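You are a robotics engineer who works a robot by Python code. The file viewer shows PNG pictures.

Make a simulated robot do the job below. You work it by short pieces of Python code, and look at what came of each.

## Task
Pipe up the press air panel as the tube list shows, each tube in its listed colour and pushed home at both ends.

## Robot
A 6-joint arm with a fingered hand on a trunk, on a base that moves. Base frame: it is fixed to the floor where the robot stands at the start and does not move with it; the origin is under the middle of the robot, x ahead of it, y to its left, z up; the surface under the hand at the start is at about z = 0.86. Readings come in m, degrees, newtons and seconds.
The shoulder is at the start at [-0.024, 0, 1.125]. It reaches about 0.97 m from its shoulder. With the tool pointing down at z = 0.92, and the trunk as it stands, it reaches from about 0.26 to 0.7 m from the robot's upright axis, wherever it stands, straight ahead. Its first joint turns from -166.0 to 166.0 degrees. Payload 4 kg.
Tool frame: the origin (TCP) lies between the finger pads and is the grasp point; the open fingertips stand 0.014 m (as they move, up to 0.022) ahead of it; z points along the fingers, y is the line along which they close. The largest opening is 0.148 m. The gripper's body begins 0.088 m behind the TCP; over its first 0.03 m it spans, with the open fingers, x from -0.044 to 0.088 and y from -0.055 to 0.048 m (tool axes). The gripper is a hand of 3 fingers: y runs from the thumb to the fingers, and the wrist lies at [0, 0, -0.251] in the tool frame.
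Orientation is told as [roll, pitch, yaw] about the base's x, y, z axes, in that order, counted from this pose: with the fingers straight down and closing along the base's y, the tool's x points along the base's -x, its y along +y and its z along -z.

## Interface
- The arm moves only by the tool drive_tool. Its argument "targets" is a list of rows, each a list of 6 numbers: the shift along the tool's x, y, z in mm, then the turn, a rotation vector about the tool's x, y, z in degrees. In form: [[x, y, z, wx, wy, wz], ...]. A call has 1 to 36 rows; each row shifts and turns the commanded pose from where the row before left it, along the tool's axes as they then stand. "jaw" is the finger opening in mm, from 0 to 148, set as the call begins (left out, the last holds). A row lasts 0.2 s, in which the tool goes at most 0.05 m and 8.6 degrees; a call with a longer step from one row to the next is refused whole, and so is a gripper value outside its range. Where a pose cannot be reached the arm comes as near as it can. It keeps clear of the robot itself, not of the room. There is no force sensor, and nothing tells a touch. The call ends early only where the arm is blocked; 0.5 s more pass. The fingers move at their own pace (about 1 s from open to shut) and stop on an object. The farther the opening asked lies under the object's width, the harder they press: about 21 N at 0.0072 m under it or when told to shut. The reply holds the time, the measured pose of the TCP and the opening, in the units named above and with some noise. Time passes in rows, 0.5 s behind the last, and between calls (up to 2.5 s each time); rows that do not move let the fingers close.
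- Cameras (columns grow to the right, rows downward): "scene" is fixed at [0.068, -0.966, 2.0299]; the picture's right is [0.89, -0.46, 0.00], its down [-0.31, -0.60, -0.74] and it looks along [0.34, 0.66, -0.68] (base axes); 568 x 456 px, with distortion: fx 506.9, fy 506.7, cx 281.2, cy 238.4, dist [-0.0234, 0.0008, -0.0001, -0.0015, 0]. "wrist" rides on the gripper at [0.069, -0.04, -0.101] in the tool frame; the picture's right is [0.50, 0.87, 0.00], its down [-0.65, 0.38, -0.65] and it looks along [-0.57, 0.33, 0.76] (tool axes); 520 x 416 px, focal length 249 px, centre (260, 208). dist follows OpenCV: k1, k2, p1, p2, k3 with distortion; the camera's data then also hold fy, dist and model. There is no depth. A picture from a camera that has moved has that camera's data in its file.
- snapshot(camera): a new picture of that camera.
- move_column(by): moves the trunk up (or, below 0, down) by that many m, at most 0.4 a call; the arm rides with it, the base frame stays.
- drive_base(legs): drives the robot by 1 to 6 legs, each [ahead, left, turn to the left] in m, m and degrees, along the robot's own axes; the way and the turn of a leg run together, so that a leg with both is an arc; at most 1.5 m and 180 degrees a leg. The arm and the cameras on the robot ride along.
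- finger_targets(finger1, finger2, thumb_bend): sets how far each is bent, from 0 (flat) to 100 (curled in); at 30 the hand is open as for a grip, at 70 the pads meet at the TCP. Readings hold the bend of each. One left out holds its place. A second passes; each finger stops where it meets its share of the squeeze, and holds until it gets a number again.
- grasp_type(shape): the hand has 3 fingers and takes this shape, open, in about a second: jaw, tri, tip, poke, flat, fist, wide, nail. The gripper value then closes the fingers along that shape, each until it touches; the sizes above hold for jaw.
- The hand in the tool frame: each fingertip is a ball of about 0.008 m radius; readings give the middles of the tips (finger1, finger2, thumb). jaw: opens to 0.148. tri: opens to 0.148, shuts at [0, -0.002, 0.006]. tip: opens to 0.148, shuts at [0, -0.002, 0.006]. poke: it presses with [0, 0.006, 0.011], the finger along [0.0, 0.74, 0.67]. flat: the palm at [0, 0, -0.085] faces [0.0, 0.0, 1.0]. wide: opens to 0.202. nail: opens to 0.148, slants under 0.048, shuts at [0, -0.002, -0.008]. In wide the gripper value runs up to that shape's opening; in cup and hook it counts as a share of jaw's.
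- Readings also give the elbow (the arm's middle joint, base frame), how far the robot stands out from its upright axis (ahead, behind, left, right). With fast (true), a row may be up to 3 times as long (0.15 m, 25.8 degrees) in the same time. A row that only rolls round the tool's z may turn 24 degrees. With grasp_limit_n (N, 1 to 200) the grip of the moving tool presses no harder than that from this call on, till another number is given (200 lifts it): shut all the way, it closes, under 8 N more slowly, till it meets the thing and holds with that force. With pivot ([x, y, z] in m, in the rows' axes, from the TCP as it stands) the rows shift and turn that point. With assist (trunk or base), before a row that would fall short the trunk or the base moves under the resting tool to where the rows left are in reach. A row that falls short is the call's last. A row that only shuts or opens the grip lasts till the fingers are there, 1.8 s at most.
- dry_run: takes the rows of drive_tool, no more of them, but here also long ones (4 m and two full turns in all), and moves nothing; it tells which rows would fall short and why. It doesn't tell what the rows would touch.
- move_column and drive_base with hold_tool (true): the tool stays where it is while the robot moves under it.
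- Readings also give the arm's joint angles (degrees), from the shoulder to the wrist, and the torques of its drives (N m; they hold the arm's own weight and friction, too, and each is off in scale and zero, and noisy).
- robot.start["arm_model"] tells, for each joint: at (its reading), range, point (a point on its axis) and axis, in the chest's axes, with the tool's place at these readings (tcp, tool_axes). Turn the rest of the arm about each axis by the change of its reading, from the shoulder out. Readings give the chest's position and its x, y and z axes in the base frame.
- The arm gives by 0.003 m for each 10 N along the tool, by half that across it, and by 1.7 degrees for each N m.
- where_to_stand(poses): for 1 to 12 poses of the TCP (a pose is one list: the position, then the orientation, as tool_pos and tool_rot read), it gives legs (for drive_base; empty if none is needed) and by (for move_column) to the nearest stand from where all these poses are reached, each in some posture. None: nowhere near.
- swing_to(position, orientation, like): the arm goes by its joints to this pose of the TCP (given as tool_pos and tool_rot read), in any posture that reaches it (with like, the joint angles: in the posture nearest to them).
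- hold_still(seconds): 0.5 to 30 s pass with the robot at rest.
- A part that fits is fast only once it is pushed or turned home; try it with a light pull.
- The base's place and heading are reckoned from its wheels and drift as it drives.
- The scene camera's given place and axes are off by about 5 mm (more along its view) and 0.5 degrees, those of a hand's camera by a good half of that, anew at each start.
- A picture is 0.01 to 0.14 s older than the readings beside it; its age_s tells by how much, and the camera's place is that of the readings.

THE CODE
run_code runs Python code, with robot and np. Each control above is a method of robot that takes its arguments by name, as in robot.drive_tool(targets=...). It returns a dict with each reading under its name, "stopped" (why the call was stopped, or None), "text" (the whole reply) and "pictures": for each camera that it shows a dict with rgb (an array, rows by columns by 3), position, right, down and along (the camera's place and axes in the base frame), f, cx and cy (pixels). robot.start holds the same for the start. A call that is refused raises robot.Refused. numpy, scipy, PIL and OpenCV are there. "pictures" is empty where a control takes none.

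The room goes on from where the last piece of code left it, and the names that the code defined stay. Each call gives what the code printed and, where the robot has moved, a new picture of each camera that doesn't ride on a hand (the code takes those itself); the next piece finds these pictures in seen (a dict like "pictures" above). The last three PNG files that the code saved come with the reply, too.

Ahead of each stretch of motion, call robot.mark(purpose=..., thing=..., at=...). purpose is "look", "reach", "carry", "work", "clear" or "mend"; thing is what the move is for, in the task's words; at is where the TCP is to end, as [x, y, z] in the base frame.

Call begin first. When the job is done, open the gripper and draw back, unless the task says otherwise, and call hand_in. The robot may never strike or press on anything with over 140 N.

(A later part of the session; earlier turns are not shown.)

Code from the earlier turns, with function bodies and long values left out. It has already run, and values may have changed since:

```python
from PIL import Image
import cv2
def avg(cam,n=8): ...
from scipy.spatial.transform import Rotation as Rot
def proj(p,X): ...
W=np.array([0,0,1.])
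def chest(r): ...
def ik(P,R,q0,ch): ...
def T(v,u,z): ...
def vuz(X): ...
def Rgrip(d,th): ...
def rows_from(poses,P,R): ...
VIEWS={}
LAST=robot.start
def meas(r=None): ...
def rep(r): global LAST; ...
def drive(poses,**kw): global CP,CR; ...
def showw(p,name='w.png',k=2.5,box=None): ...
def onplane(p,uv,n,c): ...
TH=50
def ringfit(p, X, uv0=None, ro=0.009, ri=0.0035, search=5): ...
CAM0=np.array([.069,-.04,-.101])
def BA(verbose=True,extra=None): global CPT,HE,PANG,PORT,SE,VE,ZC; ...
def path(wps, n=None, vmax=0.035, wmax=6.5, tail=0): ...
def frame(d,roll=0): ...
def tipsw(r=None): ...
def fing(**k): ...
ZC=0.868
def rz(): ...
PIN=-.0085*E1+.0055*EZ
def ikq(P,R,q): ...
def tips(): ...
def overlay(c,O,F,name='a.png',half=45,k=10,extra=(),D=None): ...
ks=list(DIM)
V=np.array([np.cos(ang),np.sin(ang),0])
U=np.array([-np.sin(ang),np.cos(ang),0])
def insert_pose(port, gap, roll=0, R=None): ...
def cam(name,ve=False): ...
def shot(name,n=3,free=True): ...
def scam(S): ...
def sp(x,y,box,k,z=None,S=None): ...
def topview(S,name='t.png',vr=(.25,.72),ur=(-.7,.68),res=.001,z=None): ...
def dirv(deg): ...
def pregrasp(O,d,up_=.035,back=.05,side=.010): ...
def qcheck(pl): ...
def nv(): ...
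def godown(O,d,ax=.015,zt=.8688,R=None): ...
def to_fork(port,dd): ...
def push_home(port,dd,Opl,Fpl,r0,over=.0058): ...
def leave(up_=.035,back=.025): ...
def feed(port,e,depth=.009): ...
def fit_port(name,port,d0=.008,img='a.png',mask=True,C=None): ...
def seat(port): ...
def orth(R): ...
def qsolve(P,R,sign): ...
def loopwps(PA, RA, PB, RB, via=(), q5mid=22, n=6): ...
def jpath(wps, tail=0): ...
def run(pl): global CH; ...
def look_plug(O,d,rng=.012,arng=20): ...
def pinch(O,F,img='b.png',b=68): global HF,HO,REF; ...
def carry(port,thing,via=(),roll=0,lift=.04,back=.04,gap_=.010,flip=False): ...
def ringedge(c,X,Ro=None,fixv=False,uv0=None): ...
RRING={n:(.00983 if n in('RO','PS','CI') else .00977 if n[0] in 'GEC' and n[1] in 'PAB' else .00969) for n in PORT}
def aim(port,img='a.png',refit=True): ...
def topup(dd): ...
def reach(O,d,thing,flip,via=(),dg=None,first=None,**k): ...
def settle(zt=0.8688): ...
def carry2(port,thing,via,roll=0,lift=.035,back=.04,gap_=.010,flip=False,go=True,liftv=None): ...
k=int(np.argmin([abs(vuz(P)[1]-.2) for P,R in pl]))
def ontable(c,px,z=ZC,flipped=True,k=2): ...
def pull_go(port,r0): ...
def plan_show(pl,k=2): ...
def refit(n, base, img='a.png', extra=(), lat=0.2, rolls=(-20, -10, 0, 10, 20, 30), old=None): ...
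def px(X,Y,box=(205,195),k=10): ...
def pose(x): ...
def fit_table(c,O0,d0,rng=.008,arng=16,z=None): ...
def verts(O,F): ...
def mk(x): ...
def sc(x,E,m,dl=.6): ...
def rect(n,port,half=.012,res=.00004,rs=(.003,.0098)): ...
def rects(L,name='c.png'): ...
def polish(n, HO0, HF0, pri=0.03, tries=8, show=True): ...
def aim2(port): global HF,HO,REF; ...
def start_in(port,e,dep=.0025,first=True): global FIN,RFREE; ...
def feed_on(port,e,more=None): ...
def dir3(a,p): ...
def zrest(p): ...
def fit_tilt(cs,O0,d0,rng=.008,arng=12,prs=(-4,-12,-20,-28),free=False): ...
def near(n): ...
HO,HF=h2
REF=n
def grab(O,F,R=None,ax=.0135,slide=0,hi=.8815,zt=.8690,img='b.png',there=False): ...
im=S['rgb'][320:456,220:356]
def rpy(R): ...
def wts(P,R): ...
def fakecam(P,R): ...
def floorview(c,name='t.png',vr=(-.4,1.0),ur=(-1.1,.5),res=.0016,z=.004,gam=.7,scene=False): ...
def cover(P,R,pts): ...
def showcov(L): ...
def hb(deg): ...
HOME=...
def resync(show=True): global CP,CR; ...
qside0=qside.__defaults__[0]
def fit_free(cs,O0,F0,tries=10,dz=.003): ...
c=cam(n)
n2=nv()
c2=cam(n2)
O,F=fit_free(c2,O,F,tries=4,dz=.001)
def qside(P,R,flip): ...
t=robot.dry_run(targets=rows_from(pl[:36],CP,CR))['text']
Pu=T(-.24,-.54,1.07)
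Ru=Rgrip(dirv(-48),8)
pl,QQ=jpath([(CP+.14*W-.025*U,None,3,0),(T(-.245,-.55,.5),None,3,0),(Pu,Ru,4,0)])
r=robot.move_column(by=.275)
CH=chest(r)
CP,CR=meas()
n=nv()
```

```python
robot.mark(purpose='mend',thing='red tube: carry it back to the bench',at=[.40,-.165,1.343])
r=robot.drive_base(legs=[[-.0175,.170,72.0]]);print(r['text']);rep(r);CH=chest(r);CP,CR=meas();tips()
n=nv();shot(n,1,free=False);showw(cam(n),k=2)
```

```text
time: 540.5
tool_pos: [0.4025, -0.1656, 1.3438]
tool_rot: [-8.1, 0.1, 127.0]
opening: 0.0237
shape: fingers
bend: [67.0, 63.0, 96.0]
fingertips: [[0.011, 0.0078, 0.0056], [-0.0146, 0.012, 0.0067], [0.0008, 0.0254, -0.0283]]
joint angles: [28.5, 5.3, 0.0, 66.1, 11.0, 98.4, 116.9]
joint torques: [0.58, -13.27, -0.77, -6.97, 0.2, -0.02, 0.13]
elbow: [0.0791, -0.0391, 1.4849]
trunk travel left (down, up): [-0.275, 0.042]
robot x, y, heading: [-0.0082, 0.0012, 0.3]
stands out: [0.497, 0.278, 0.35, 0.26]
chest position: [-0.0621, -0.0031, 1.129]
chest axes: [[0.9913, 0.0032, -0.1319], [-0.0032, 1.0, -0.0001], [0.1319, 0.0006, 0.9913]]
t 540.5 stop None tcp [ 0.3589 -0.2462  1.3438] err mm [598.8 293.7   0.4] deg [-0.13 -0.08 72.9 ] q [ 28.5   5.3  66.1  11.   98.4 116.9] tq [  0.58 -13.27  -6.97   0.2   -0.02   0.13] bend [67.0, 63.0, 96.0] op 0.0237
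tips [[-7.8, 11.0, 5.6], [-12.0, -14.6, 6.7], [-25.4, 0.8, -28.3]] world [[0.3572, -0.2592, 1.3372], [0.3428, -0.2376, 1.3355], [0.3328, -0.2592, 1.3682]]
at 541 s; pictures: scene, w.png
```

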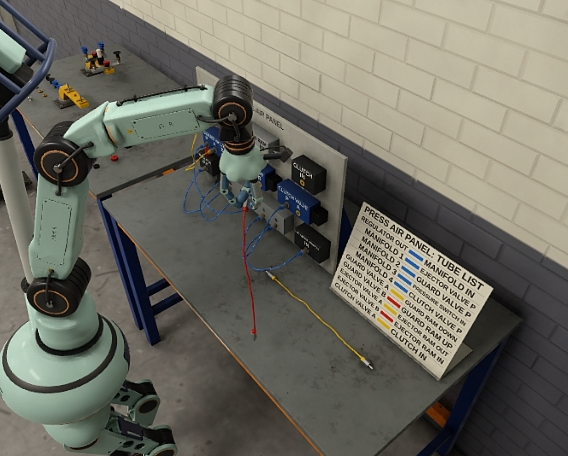

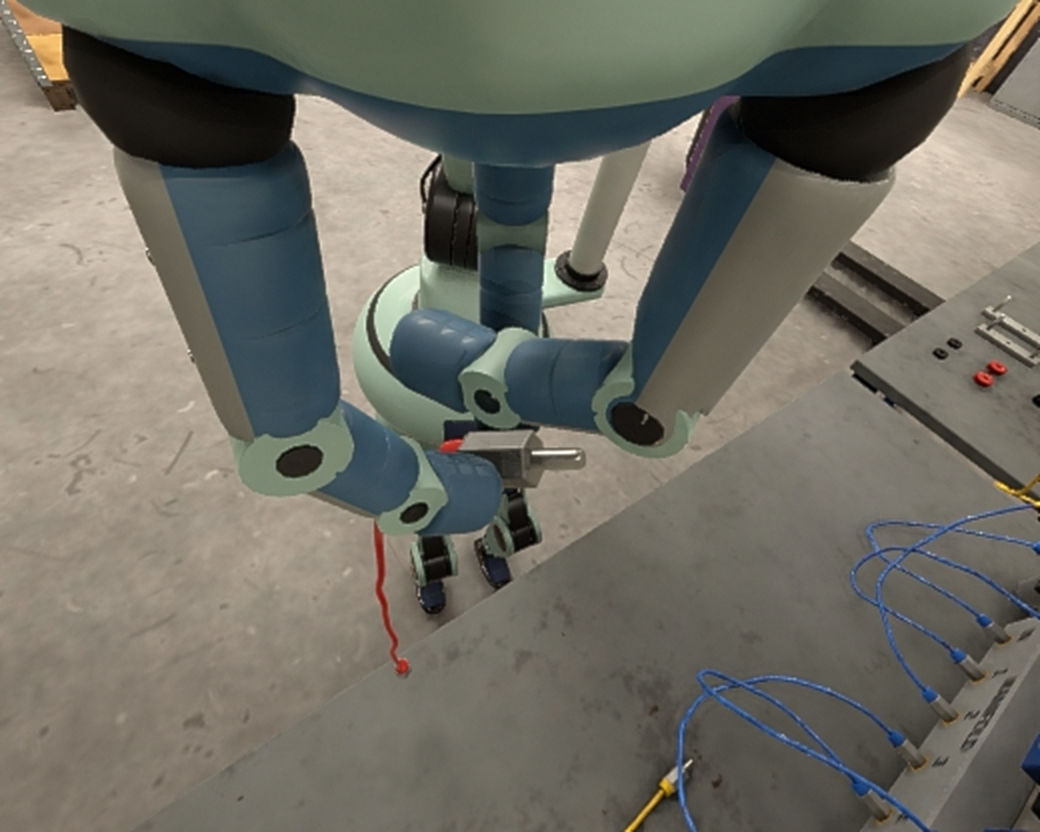

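```python
qside=qside0
R1=Rgrip(dirv(62),0);R2=Rgrip(dirv(84),0)
pl=path([(T(.445,-.265,1.325),R1,5),(T(.44,-.24,1.26),Rgrip(dirv(72),0),2.5),(T(.42,-.12,1.17),R2,3.5),(T(.395,-.01,1.03),R2,4),(T(.378,.055,.93),R2,3),(T(.375,.066,.8835),R2,3)])
plan_show(pl,3);print([np.round(ikq(P,R,LAST['joint angles'])).tolist() for P,R in pl[::6]+pl[-1:]])
robot.mark(purpose='mend',thing='red tube: lay it on the bench',at=[float(x) for x in pl[-1][0]])
run(pl);tips();S=avg('scene',1);topview(S);n=nv();shot(n,1,free=False);showw(cam(n),k=2)
```

```text
[ 0.365 -0.248  1.342] wrist [ 0.336 -0.262  1.591] cam [ 0.421 -0.296  1.448] dir 27 pitch -43
[ 0.391 -0.253  1.337] wrist [ 0.372 -0.265  1.587] cam [ 0.458 -0.287  1.442] dir 38 pitch -45
[ 0.425 -0.261  1.329] wrist [ 0.419 -0.266  1.58 ] cam [ 0.502 -0.272  1.432] dir 53 pitch -48
[ 0.442 -0.252  1.29 ] wrist [ 0.442 -0.252  1.541] cam [ 0.521 -0.241  1.391] dir 67 pitch -50
[ 0.432 -0.191  1.223] wrist [ 0.432 -0.191  1.474] cam [ 0.508 -0.168  1.324] dir 77 pitch -50
[ 0.418 -0.11   1.157] wrist [ 0.418 -0.11   1.408] cam [ 0.491 -0.078  1.258] dir 84 pitch -50
[ 0.403 -0.046  1.076] wrist [ 0.403 -0.046  1.327] cam [ 0.476 -0.014  1.177] dir 84 pitch -50
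[0.39  0.01  0.998] wrist [0.39  0.01  1.249] cam [0.462 0.043 1.099] dir 84 pitch -50
[0.379 0.052 0.932] wrist [0.379 0.052 1.183] cam [0.452 0.085 1.033] dir 84 pitch -50
[0.376 0.062 0.898] wrist [0.376 0.062 1.149] cam [0.449 0.095 0.999] dir 84 pitch -50
[0.375 0.066 0.884] wrist [0.375 0.066 1.134] cam [0.448 0.099 0.984] dir 84 pitch -50
[[28.0, 7.0, 0.0, 64.0, 10.0, 99.0, 115.0], [22.0, 21.0, 0.0, 45.0, 5.0, 107.0, 95.0], [12.0, 11.0, 0.0, 77.0, 2.0, 85.0, 79.0], [-6.0, 6.0, 0.0, 109.0, -1.0, 58.0, 90.0], [-19.0, 18.0, 0.0, 122.0, -4.0, 34.0, 107.0], [-21.0, 24.0, 0.0, 123.0, -6.0, 26.0, 110.0]]
t 547.6 stop None tcp [0.3742 0.0653 0.8856] err mm [-0.8 -0.7  2.1] deg [ 0.09 -0.11 -0.09] q [-20.8  23.5 123.2  -6.   26.3 110.1] tq [ -0.58 -15.72  -3.83   0.05  -0.03   0.13] bend [67.0, 64.0, 96.0] op 0.0236
tips [[-7.8, 11.0, 5.6], [-12.0, -14.6, 6.7], [-25.4, 0.8, -28.3]] world [[0.3843, 0.0563, 0.88], [0.3584, 0.0549, 0.8789], [0.3722, 0.0399, 0.9139]]
at 548 s; pictures: scene, t.png, w.png
```

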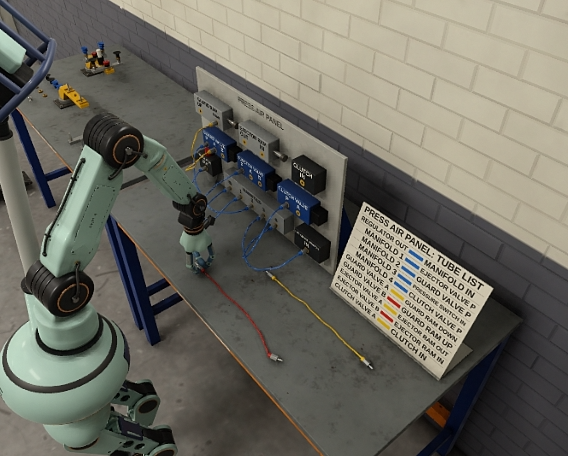

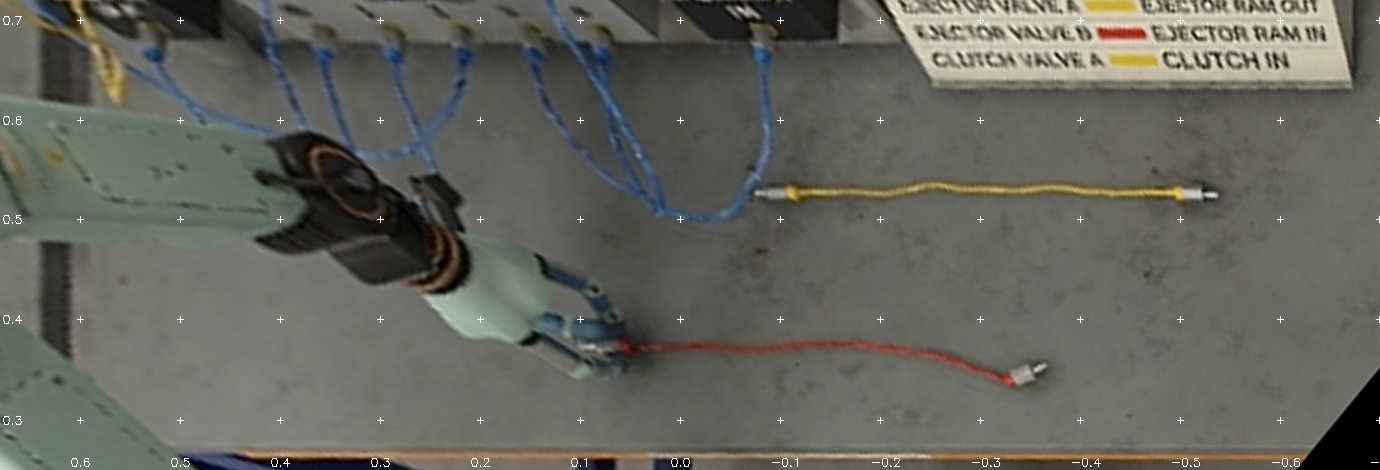

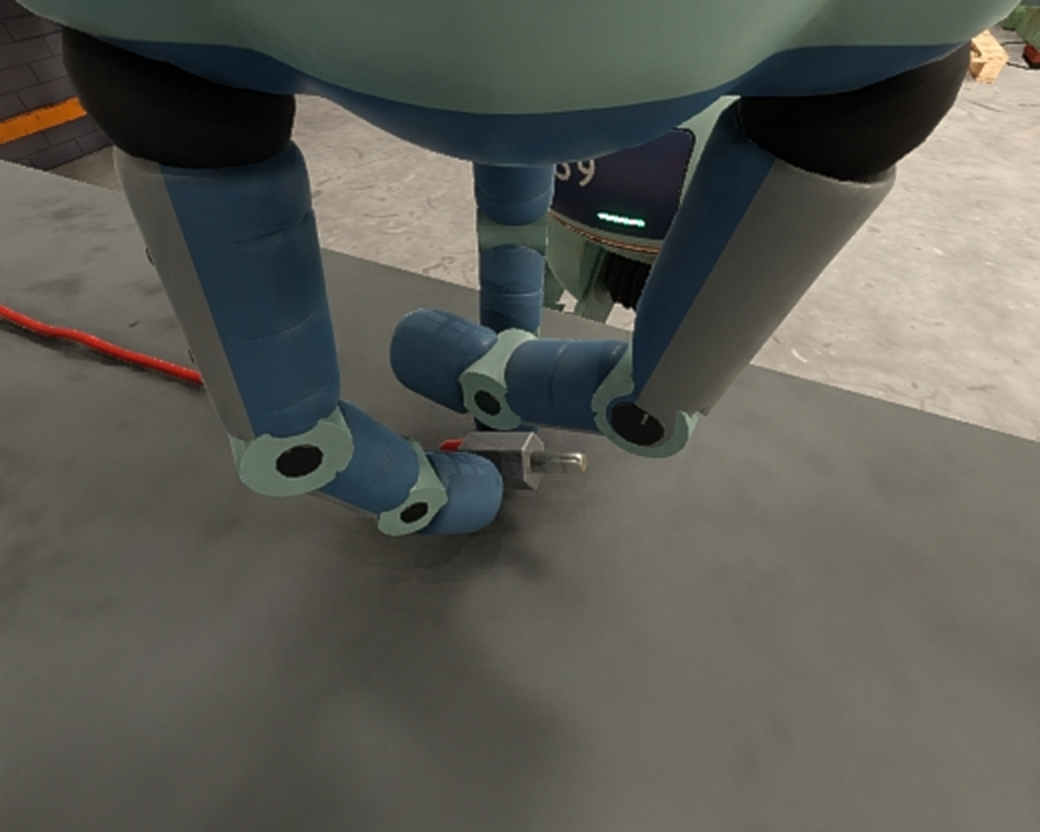

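```python
drive([(CP-.002*W,CR),(CP-.003*W,CR)]);fing(finger1=62,finger2=62)
n=nv();shot(n,1,free=False);c=cam(n);O,F=fit_table(c,T(.371,.066,ZC),dirv(92),.012,24);overlay(c,O,F,k=8);showw(c,k=2);print(np.round((tipsw()-O)@frame(F[:,0])*1000,1))
```

```text
t 548.5 stop None tcp [0.3744 0.0657 0.8823] err mm [-0.6 -0.3  1.8] deg [ 0.09 -0.11 -0.09] q [-20.8  23.9 123.3  -6.1  25.8 110.2] tq [ -0.74 -16.04  -3.99   0.06   0.05   0.11] bend [67.0, 64.0, 95.0] op 0.0237
t 549.3 stop None tcp [0.3743 0.0657 0.8823] err mm [-0.7 -0.3  1.8] deg [ 0.09 -0.11 -0.09] q [-20.8  23.9 123.3  -6.1  25.7 110.2] tq [ -0.67 -15.91  -4.06   0.09   0.05   0.08] bend [62.0, 62.0, 94.0] op 0.0265
tips [[-11.5, 20.4, 6.3], [-11.9, -18.3, 5.9], [-25.4, 0.8, -28.3]] world [[0.3934, 0.0522, 0.876], [0.3548, 0.0559, 0.8763], [0.3723, 0.0404, 0.9106]]
plug [0.3744 0.0692 0.8677] dir 76.5 roll -1.7 score 7.4
[[-12.2 -22.4   8.3]
 [-17.6  15.9   8.7]
 [-28.6  -4.7  42.9]]
at 549 s; pictures: scene, a.png, w.png
```

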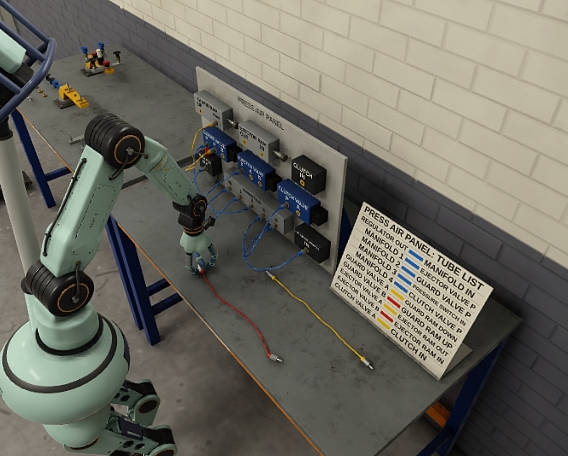

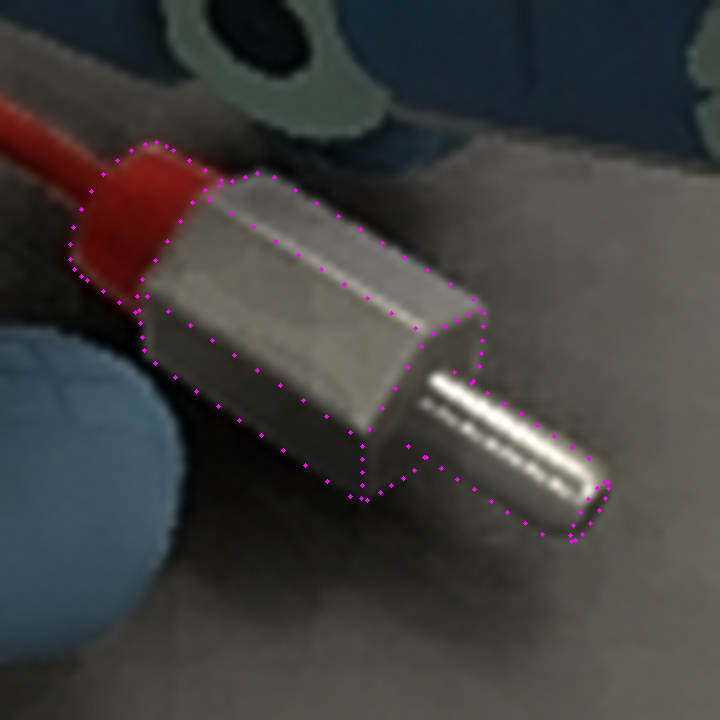

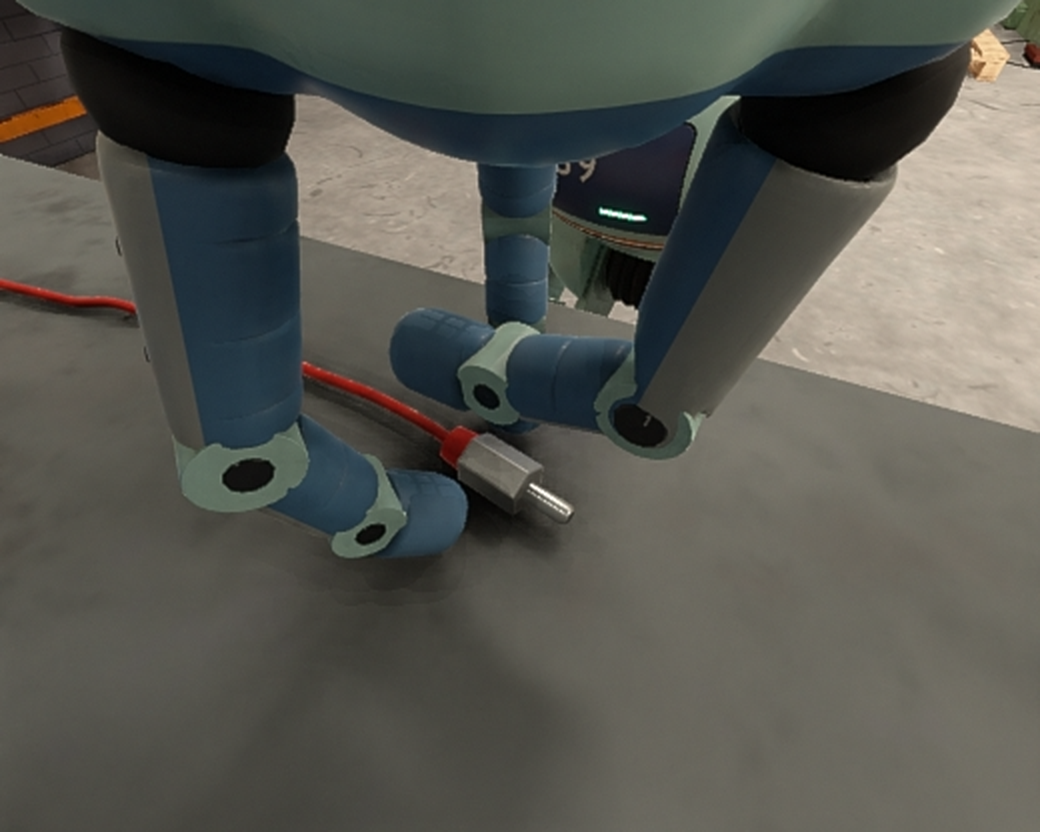

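```python
def resync():
    global CP,CR
    key='fingertips at the last pose, as now bent (base frame)';tl=np.array(LAST['fingertips']);A=[];B=[];rs=np.random.RandomState(0)
    for i in range(24):
        s=rs.randn(3)*(.6 if i<12 else .004);B.append(np.array(robot.dry_run(targets=[[*map(float,s*1000),0,0,0]])[key]).mean(0));A.append(s+tl.mean(0))
    A,B=np.array(A),np.array(B);R=Rot.align_vectors(B-B.mean(0),A-A.mean(0))[0].as_matrix();P=B.mean(0)-R@A.mean(0)
    print('shift mm',np.round(vuz(P-CP)*1000,2),'deg',np.round(vuz(np.degrees(Rot.from_matrix(R@CR.T).as_rotvec())),2),'rms',np.round((B-A@R.T-P).std()*1000,2));CP,CR=P,R
resync()
ks=[k for k in VIEWS if k.startswith('W')][-4:];print([(k,np.round(vuz(VIEWS[k]['position']),3).tolist()) for k in ks])
c=cam(ks[1]);im=np.ascontiguousarray(((c['rgb']/255)**.7*255).clip(0,255).astype(np.uint8));k=6;im=cv2.resize(im,None,fx=k,fy=k,interpolation=cv2.INTER_CUBIC)
for p in ('MI','M1','M2','M3'):
    for X in (PORT[p],PORT[p]-.028*V):
        uv=(proj(c,X[None])[0]+.5)*k-.5;cv2.drawMarker(im,tuple(int(x) for x in uv),(255,0,255),cv2.MARKER_CROSS,14,1)
Image.fromarray(im[:130*k,:210*k][::-1,::-1]).save('a.png')
S=avg('scene',6);topview(S,vr=(.28,.6),ur=(-.42,.16),res=.0004)
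```

```text
Traceback (most recent call last):
  File "code236", line 8, in <module>
    resync()
    ~~~~~~^^
  File "code236", line 5, in resync
    s=rs.randn(3)*(.6 if i<12 else .004);B.append(np.array(robot.dry_run(targets=[[*map(float,s*1000),0,0,0]])[key]).mean(0));A.append(s+tl.mean(0))
                                                           ~~~~~~~~~~~~~^^^^^^^^^^^^^^^^^^^^^^^^^^^^^^^^^^^^^^
Refused: -1531.7938895004472 is not a number from -1500 to 1500
at 549 s; pictures: scene
```

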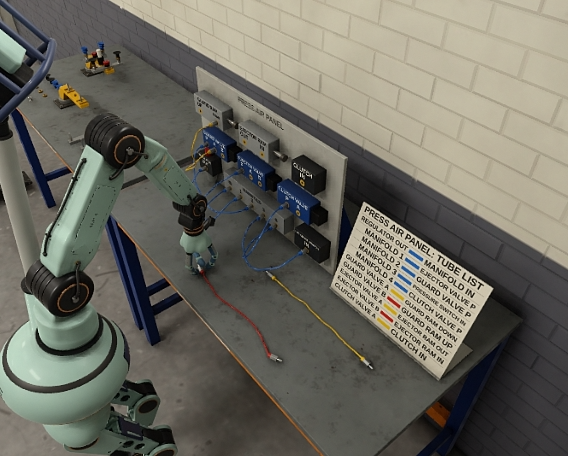

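```python
def resync():
    global CP,CR
    key='fingertips at the last pose, as now bent (base frame)';tl=np.array(LAST['fingertips']);A=[];B=[];rs=np.random.RandomState(0)
    for i in range(20):
        s=rs.uniform(-1,1,3)*(.5 if i<10 else .004);B.append(np.array(robot.dry_run(targets=[[*map(float,s*1000),0,0,0]])[key]).mean(0));A.append(s+tl.mean(0))
    A,B=np.array(A),np.array(B);R=Rot.align_vectors(B-B.mean(0),A-A.mean(0))[0].as_matrix();P=B.mean(0)-R@A.mean(0)
    print('shift mm',np.round(vuz(P-CP)*1000,2),'deg',np.round(vuz(np.degrees(Rot.from_matrix(R@CR.T).as_rotvec())),2),'rms',np.round((B-A@R.T-P).std()*1000,2));CP,CR=P,R
resync()
ks=[k for k in VIEWS if k.startswith('W')][-4:];print([(k,np.round(vuz(VIEWS[k]['position']),3).tolist()) for k in ks])
c=cam(ks[1]);im=np.ascontiguousarray(((c['rgb']/255)**.7*255).clip(0,255).astype(np.uint8));k=6;im=cv2.resize(im,None,fx=k,fy=k,interpolation=cv2.INTER_CUBIC)
for p in ('MI','M1','M2','M3'):
    for X in (PORT[p],PORT[p]-.028*V):
        uv=(proj(c,X[None])[0]+.5)*k-.5;cv2.drawMarker(im,tuple(int(x) for x in uv),(255,0,255),cv2.MARKER_CROSS,14,1)
Image.fromarray(im[:130*k,:210*k][::-1,::-1]).save('a.png')
S=avg('scene',6);topview(S,vr=(.28,.6),ur=(-.42,.16),res=.0004)
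```

```text
shift mm [-1.19  0.46  0.36] deg [ 0.01  0.05 -0.01] rms 0.2
[('W219', [-0.275, -0.604, 1.449]), ('W220', [0.411, -0.297, 1.45]), ('W221', [0.446, 0.098, 0.987]), ('W222', [0.446, 0.099, 0.984])]
at 549 s; pictures: scene, a.png, t.png
```

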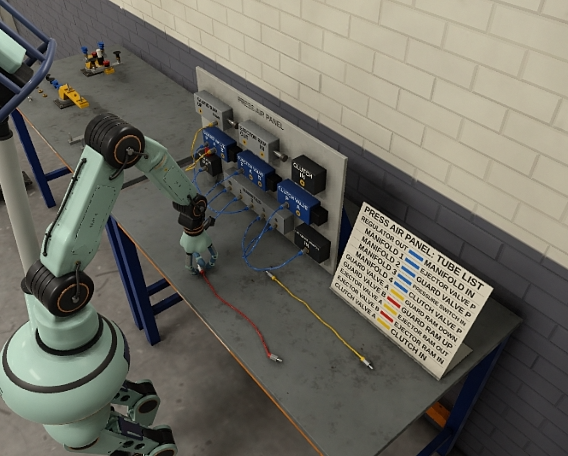

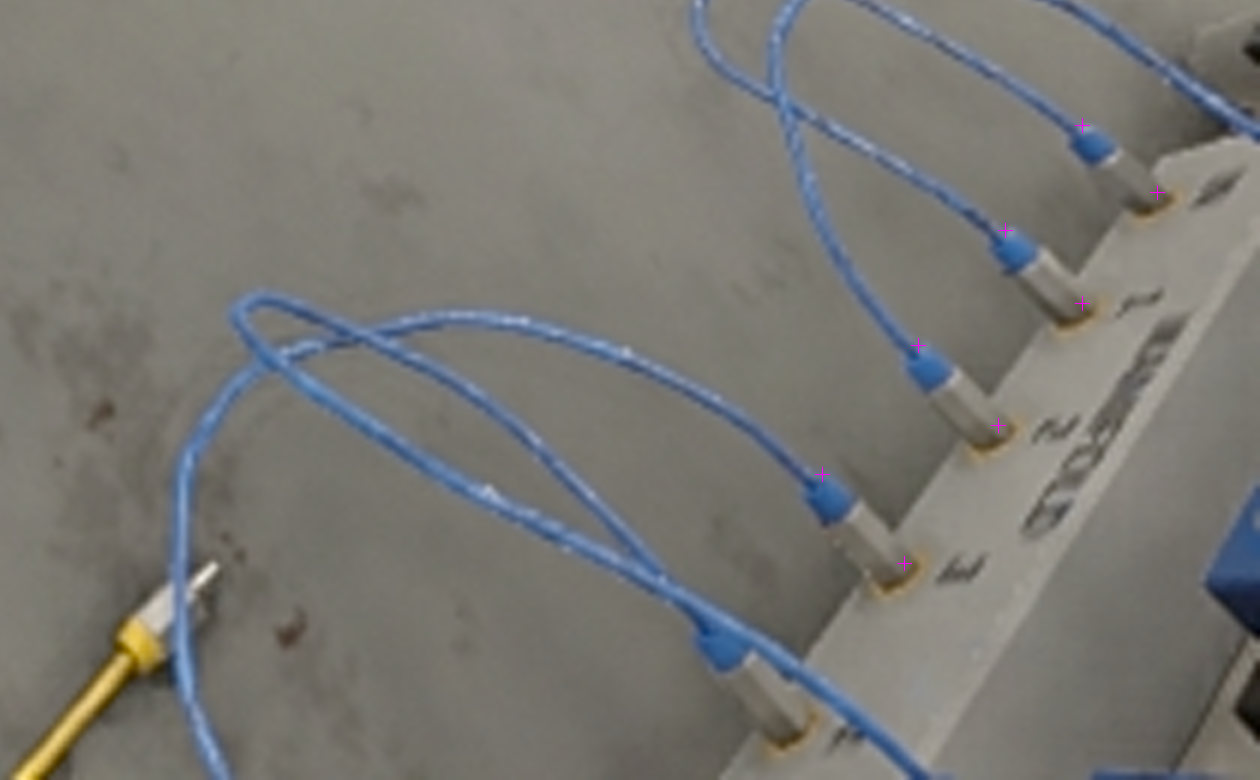

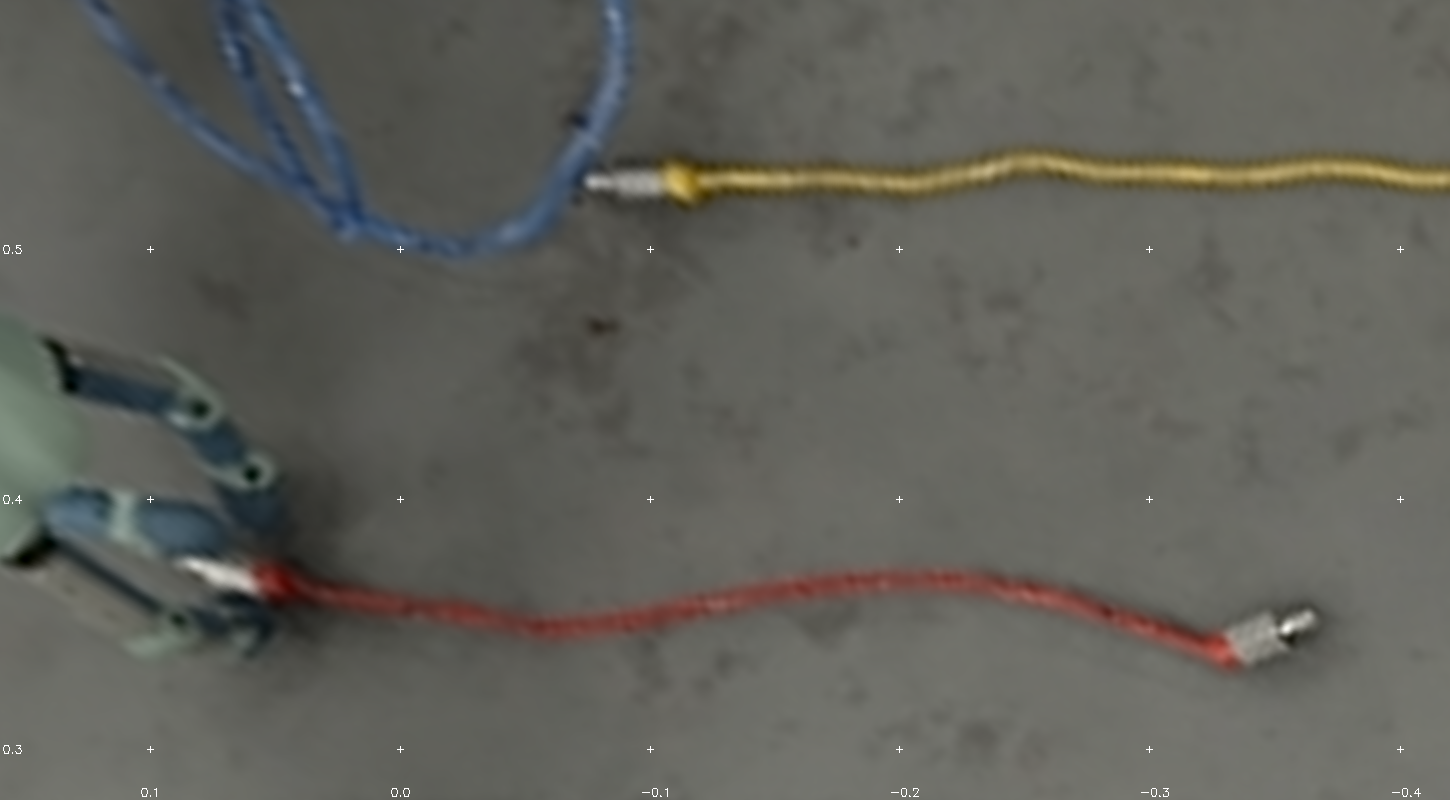

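```python
print(RRING)
Rg=Rgrip(F[:,0],TH);Pg=O-.0135*F[:,0]-Rg@PIN;print([np.round(qside(Pg,Rg,f)).tolist() for f in (0,1)],vuz(Pg+Rg@CAM0))
for roll in (5,10,15,20):
    Pi,Ri=insert_pose('GB',.012,roll,R=Rot.from_rotvec(V*np.radians(roll)).as_matrix()@Rgrip(V,TH));print(roll,[np.round(qside(Pi,Ri,fl)).tolist() for fl in (0,1)])
```

```text
{'GD': 0.00969, 'EO': 0.00969, 'EI': 0.00969, 'CI': 0.00983, 'GP': 0.00977, 'GA': 0.00977, 'GB': 0.00977, 'EP': 0.00977, 'EA': 0.00977, 'EB': 0.00977, 'CP': 0.00977, 'CA': 0.00977, 'RO': 0.00983, 'MI': 0.00969, 'M1': 0.00969, 'M2': 0.00969, 'M3': 0.00969, 'M4': 0.00969, 'PS': 0.00983, 'GU': 0.00969}
[[8.0, 36.0, 0.0, 127.0, 76.0, 53.0, 13.0], [8.0, 36.0, 0.0, 127.0, -104.0, -53.0, -167.0]] [ 0.4266 -0.009   0.9733]
5 [[-46.0, 27.0, 0.0, 96.0, -82.0, 26.0, -77.0], [-46.0, 27.0, 0.0, 96.0, 98.0, -26.0, 103.0]]
10 [[-44.0, 26.0, 0.0, 98.0, -87.0, 22.0, -69.0], [-44.0, 26.0, 0.0, 98.0, 93.0, -22.0, 111.0]]
15 [[-43.0, 25.0, 0.0, 100.0, -95.0, 18.0, -58.0], [-43.0, 25.0, 0.0, 100.0, 85.0, -18.0, 122.0]]
20 [[-41.0, 24.0, 0.0, 102.0, -109.0, 14.0, -41.0], [-41.0, 24.0, 0.0, 102.0, 71.0, -14.0, 139.0]]
at 549 s; pictures: none, as the robot has not moved
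```

```python
for k_ in PORT: PORT[k_]=HOME['PORT'][k_]-.005*U
d=F[:,0];Rg=Rgrip(d,TH);Pg=O-.0135*d-Rg@PIN;Pg[2]=.8815
pl,QQ=jpath([(Pg+.012*W-.001*d,Rg,3,0)])
t62=np.array(LAST['fingertips']);print([np.round(((P+t62@R.T-O)@frame(d)*1000)[:2]).tolist() for P,R in pl[::3]])
robot.mark(purpose='reach',thing='red tube for GUARD VALVE B - GUARD RAM UP',at=[float(x) for x in Pg])
run(pl);O,F=look_plug(O,d,.004,8)
grab(O,F,there=True,zt=.8696)
```

```text
rows 10 q min [-20.  24. 119.  -1.  28.  15.] max [  8.  33. 127.  74.  54. 104.] end [  8.  33. 127.  74.  54.  15.] pitch [88. 73. 53. 40.]
[[[-12.0, -22.0, 7.0], [-18.0, 17.0, 8.0]], [[-13.0, -20.0, 6.0], [-19.0, 18.0, 12.0]], [[-14.0, -20.0, 9.0], [-19.0, 19.0, 13.0]], [[-16.0, -20.0, 13.0], [-16.0, 18.0, 13.0]]]
t 551.7 stop None tcp [0.3728 0.0549 0.8924] err mm [ 1.5 -1.4 -1.1] deg [-0.1   0.02  0.27] q [  8.3  33.3 126.8  73.8  53.4  15.1] tq [  0.33 -16.62  -2.49   0.28   1.01   0.05] bend [62.0, 62.0, 96.0] op 0.0264
plug [0.3744 0.0689 0.8677] dir 76.9 roll -5.8 score 6.87
wrist [ 0.3279 -0.1303  1.0428] cam [ 0.4271 -0.009   0.9771] q [  8.  35.   0. 126.  75.  53.  13.]
t 552.7 stop None tcp [0.3705 0.0564 0.8817] err mm [-1.1 -0.5  0.2] deg [-0.17  0.14 -0.06] q [  8.4  35.1 126.6  74.8  53.   13.3] tq [  0.38 -17.39  -1.85   0.2    0.83   0.06] bend [62.0, 62.0, 95.0] op 0.0266
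open [[-15.4, -19.4, 2.1], [-15.3, 19.1, 1.3]]
t 553.6 stop None tcp [0.3704 0.0563 0.8817] err mm [-1.2 -0.6  0.2] deg [-0.17  0.14 -0.06] q [  8.4  35.1 126.6  74.8  53.   13.3] tq [  0.2  -17.39  -1.93   0.25   0.93   0.06] bend [65.0, 65.0, 94.0] op 0.0255
tips [[-9.0, 14.7, 5.7], [-9.6, -14.8, 6.3], [-25.4, 0.8, -28.3]] world [[0.3844, 0.0516, 0.8711], [0.3557, 0.0584, 0.8703], [0.3625, 0.0192, 0.8806]]
tips z 0.8707 need -1.1 sink -2.0
t 554.4 stop None tcp [0.372  0.0566 0.8794] err mm [ 0.4 -0.3 -0.1] deg [-0.17  0.14 -0.06] q [  8.5  35.5 126.6  75.   52.9  12.9] tq [  0.06 -17.65  -1.83   0.28   0.78   0.11] bend [65.0, 65.0, 95.0] op 0.0252
settled [[-14.0, -15.1, 1.1], [-13.0, 14.8, 1.3]]
t 555.8 stop None tcp [0.371  0.0554 0.8794] err mm [-0.6 -1.6 -0.1] deg [-0.07  0.12 -0.16] q [  8.5  35.4 126.6  75.   53.   12.9] tq [  0.63 -16.59  -1.84  -0.08   0.1    0.11] bend [65.0, 65.0, 96.0] op 0.0268
tips [[-8.4, 14.1, 7.7], [-8.4, -15.3, 7.9], [-25.4, 0.8, -28.3]] world [[0.3849, 0.0526, 0.868], [0.3563, 0.0595, 0.8679], [0.3631, 0.0182, 0.8782]]
tip distance 29.4
held: score 7.01 pitch up 0.2 yaw left -1.1 roll -5.2; pinch in plug frame [-13.7   0.    1.4] tip(tool) [ 8.2  0.1 29.7] spread [0.3, 0.6, 0.6, 0.4]
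at 556 s; pictures: scene, w.png, a.png, b.png
```

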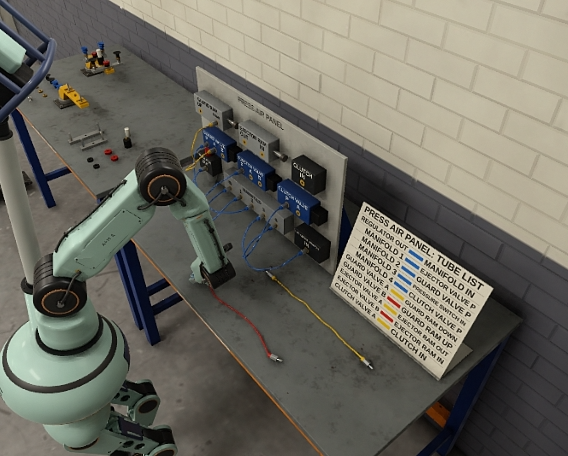

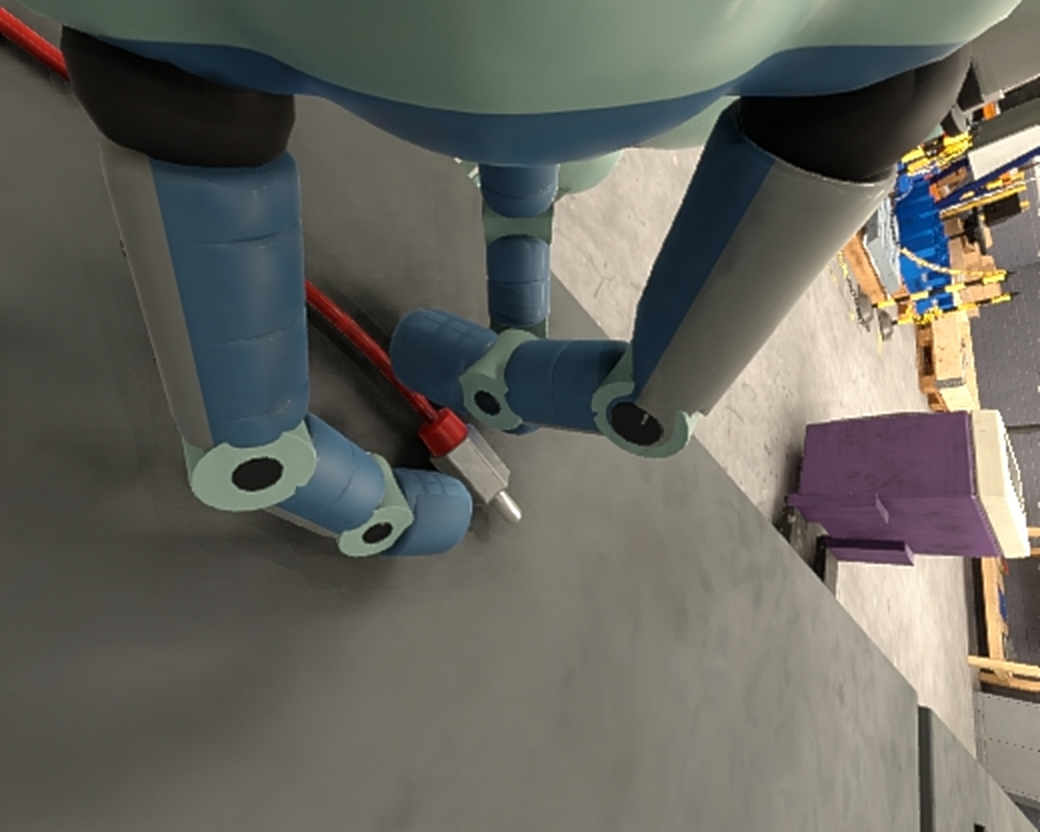

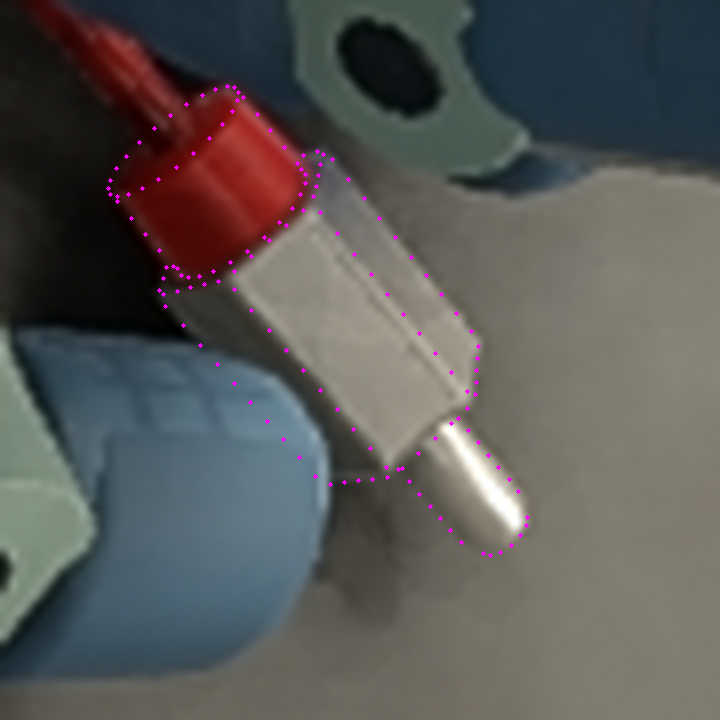

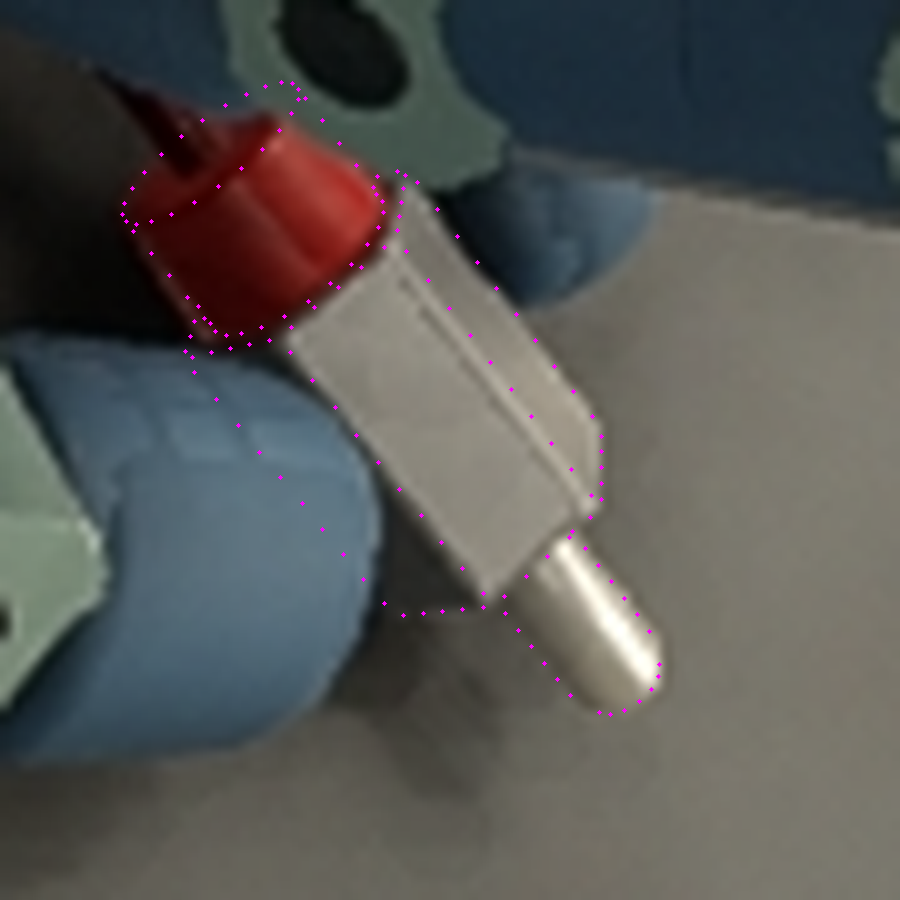

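```python
HPICK=(HO.copy(),HF.copy(),REF)
Pi,Ri=insert_pose('GB',.014,18)
pl,QQ=jpath([(CP+.04*W+.01*U,CR,2.5,0),(T(.365,.16,.99),None,1,None),(T(.38,.245,1.06),None,1,None),(T(.44,.275,1.085),None,1,None),(Pi-.045*V-.004*U,Ri,1,1),(Pi,Ri,2.5,1)],tail=1);plan_show(pl)
```

```text
rows 25 q min [-44.   1. 103.  63. -17.  14.] max [  8.  34. 134.  75.  54. 145.] end [-42.  24. 103.  70. -15. 138.] pitch [40. 41. 50. 54. 49. 44. 40. 38. 38.]
[0.372 0.059 0.887] wrist [ 0.328 -0.129  1.048] cam [ 0.427 -0.007  0.982] dir 77 pitch 0
[0.372 0.063 0.905] wrist [ 0.328 -0.124  1.066] cam [ 0.427 -0.003  1.001] dir 77 pitch 0
[0.37  0.084 0.931] wrist [ 0.33  -0.094  1.104] cam [0.428 0.021 1.028] dir 76 pitch -3
[0.367 0.129 0.967] wrist [ 0.323 -0.024  1.16 ] cam [0.426 0.074 1.067] dir 71 pitch -11
[0.369 0.18  1.007] wrist [0.305 0.047 1.21 ] cam [0.42  0.124 1.111] dir 63 pitch -14
[0.379 0.231 1.049] wrist [0.285 0.11  1.247] cam [0.415 0.165 1.153] dir 52 pitch -12
[0.411 0.26  1.073] wrist [0.289 0.149 1.262] cam [0.43  0.182 1.173] dir 41 pitch -9
[0.45  0.276 1.083] wrist [0.305 0.178 1.263] cam [0.451 0.188 1.177] dir 29 pitch -6
[0.489 0.282 1.08 ] wrist [0.325 0.2   1.251] cam [0.471 0.188 1.166] dir 19 pitch -4
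[0.524 0.287 1.076] wrist [0.344 0.221 1.238] cam [0.489 0.19  1.154] dir 9 pitch -2
[0.555 0.29  1.073] wrist [0.365 0.236 1.227] cam [0.507 0.194 1.144] dir 2 pitch 0
[0.579 0.293 1.073] wrist [0.387 0.24  1.226] cam [0.529 0.197 1.142] dir 1 pitch 0
[0.597 0.294 1.073] wrist [0.405 0.241 1.225] cam [0.547 0.198 1.142] dir 1 pitch 0
[0.597 0.294 1.073] wrist [0.405 0.241 1.225] cam [0.547 0.198 1.142] dir 1 pitch 0
at 556 s; pictures: none, as the robot has not moved
```

```python
robot.mark(purpose='carry',thing='red tube to GUARD VALVE B',at=[float(x) for x in Pi])
run(pl);tips();n=nv();shot(n,6);c=cam(n);showw(c,k=2)
def remap(c,port,Ro,search=14):
    X=PORT[port];uv=ringfit(c,X,None,search=search)[0];C=onplane(c,uv,V,X@V)
    for it in range(2): C,R_,k,md=ringedge(c,C,Ro)
    print('ring - map',np.round(vuz(C-X)*1000,2),'n',k,'res',round(md,3));return C
C=remap(c,'GB',.00973)
for k_ in ('W184','W188'): print(k_,np.round(vuz(ringedge(cam(k_),HOME['PORT']['GB'],.00973)[0]-HOME['PORT']['GB'])*1000,2))
P,R=c['T'];overlay(c,P+R@HO,R@HF,'a.png',extra=[C])
```

```text
t 561.8 stop None tcp [0.5963 0.2941 1.0734] err mm [-0.4 -0.2  0.8] deg [-0.2   0.08  0.35] q [-41.6  23.8 103.2  70.  -14.8 137.8] tq [ -1.78 -19.05  -6.82  -0.22  -0.36   0.11] bend [65.0, 67.0, 95.0] op 0.0242
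tips [[-11.0, 12.9, 6.8], [-5.1, -12.7, 5.3], [-25.4, 0.8, -28.3]] world [[0.5947, 0.2857, 1.0573], [0.5968, 0.3084, 1.0703], [0.5584, 0.2927, 1.0719]]
ring - map [1.93 0.03 0.54] n 72 res 0.031
W184 [-0.16  0.42  0.13]
W188 [-0.19  0.4   0.16]
at 562 s; pictures: scene, w.png, a.png
```

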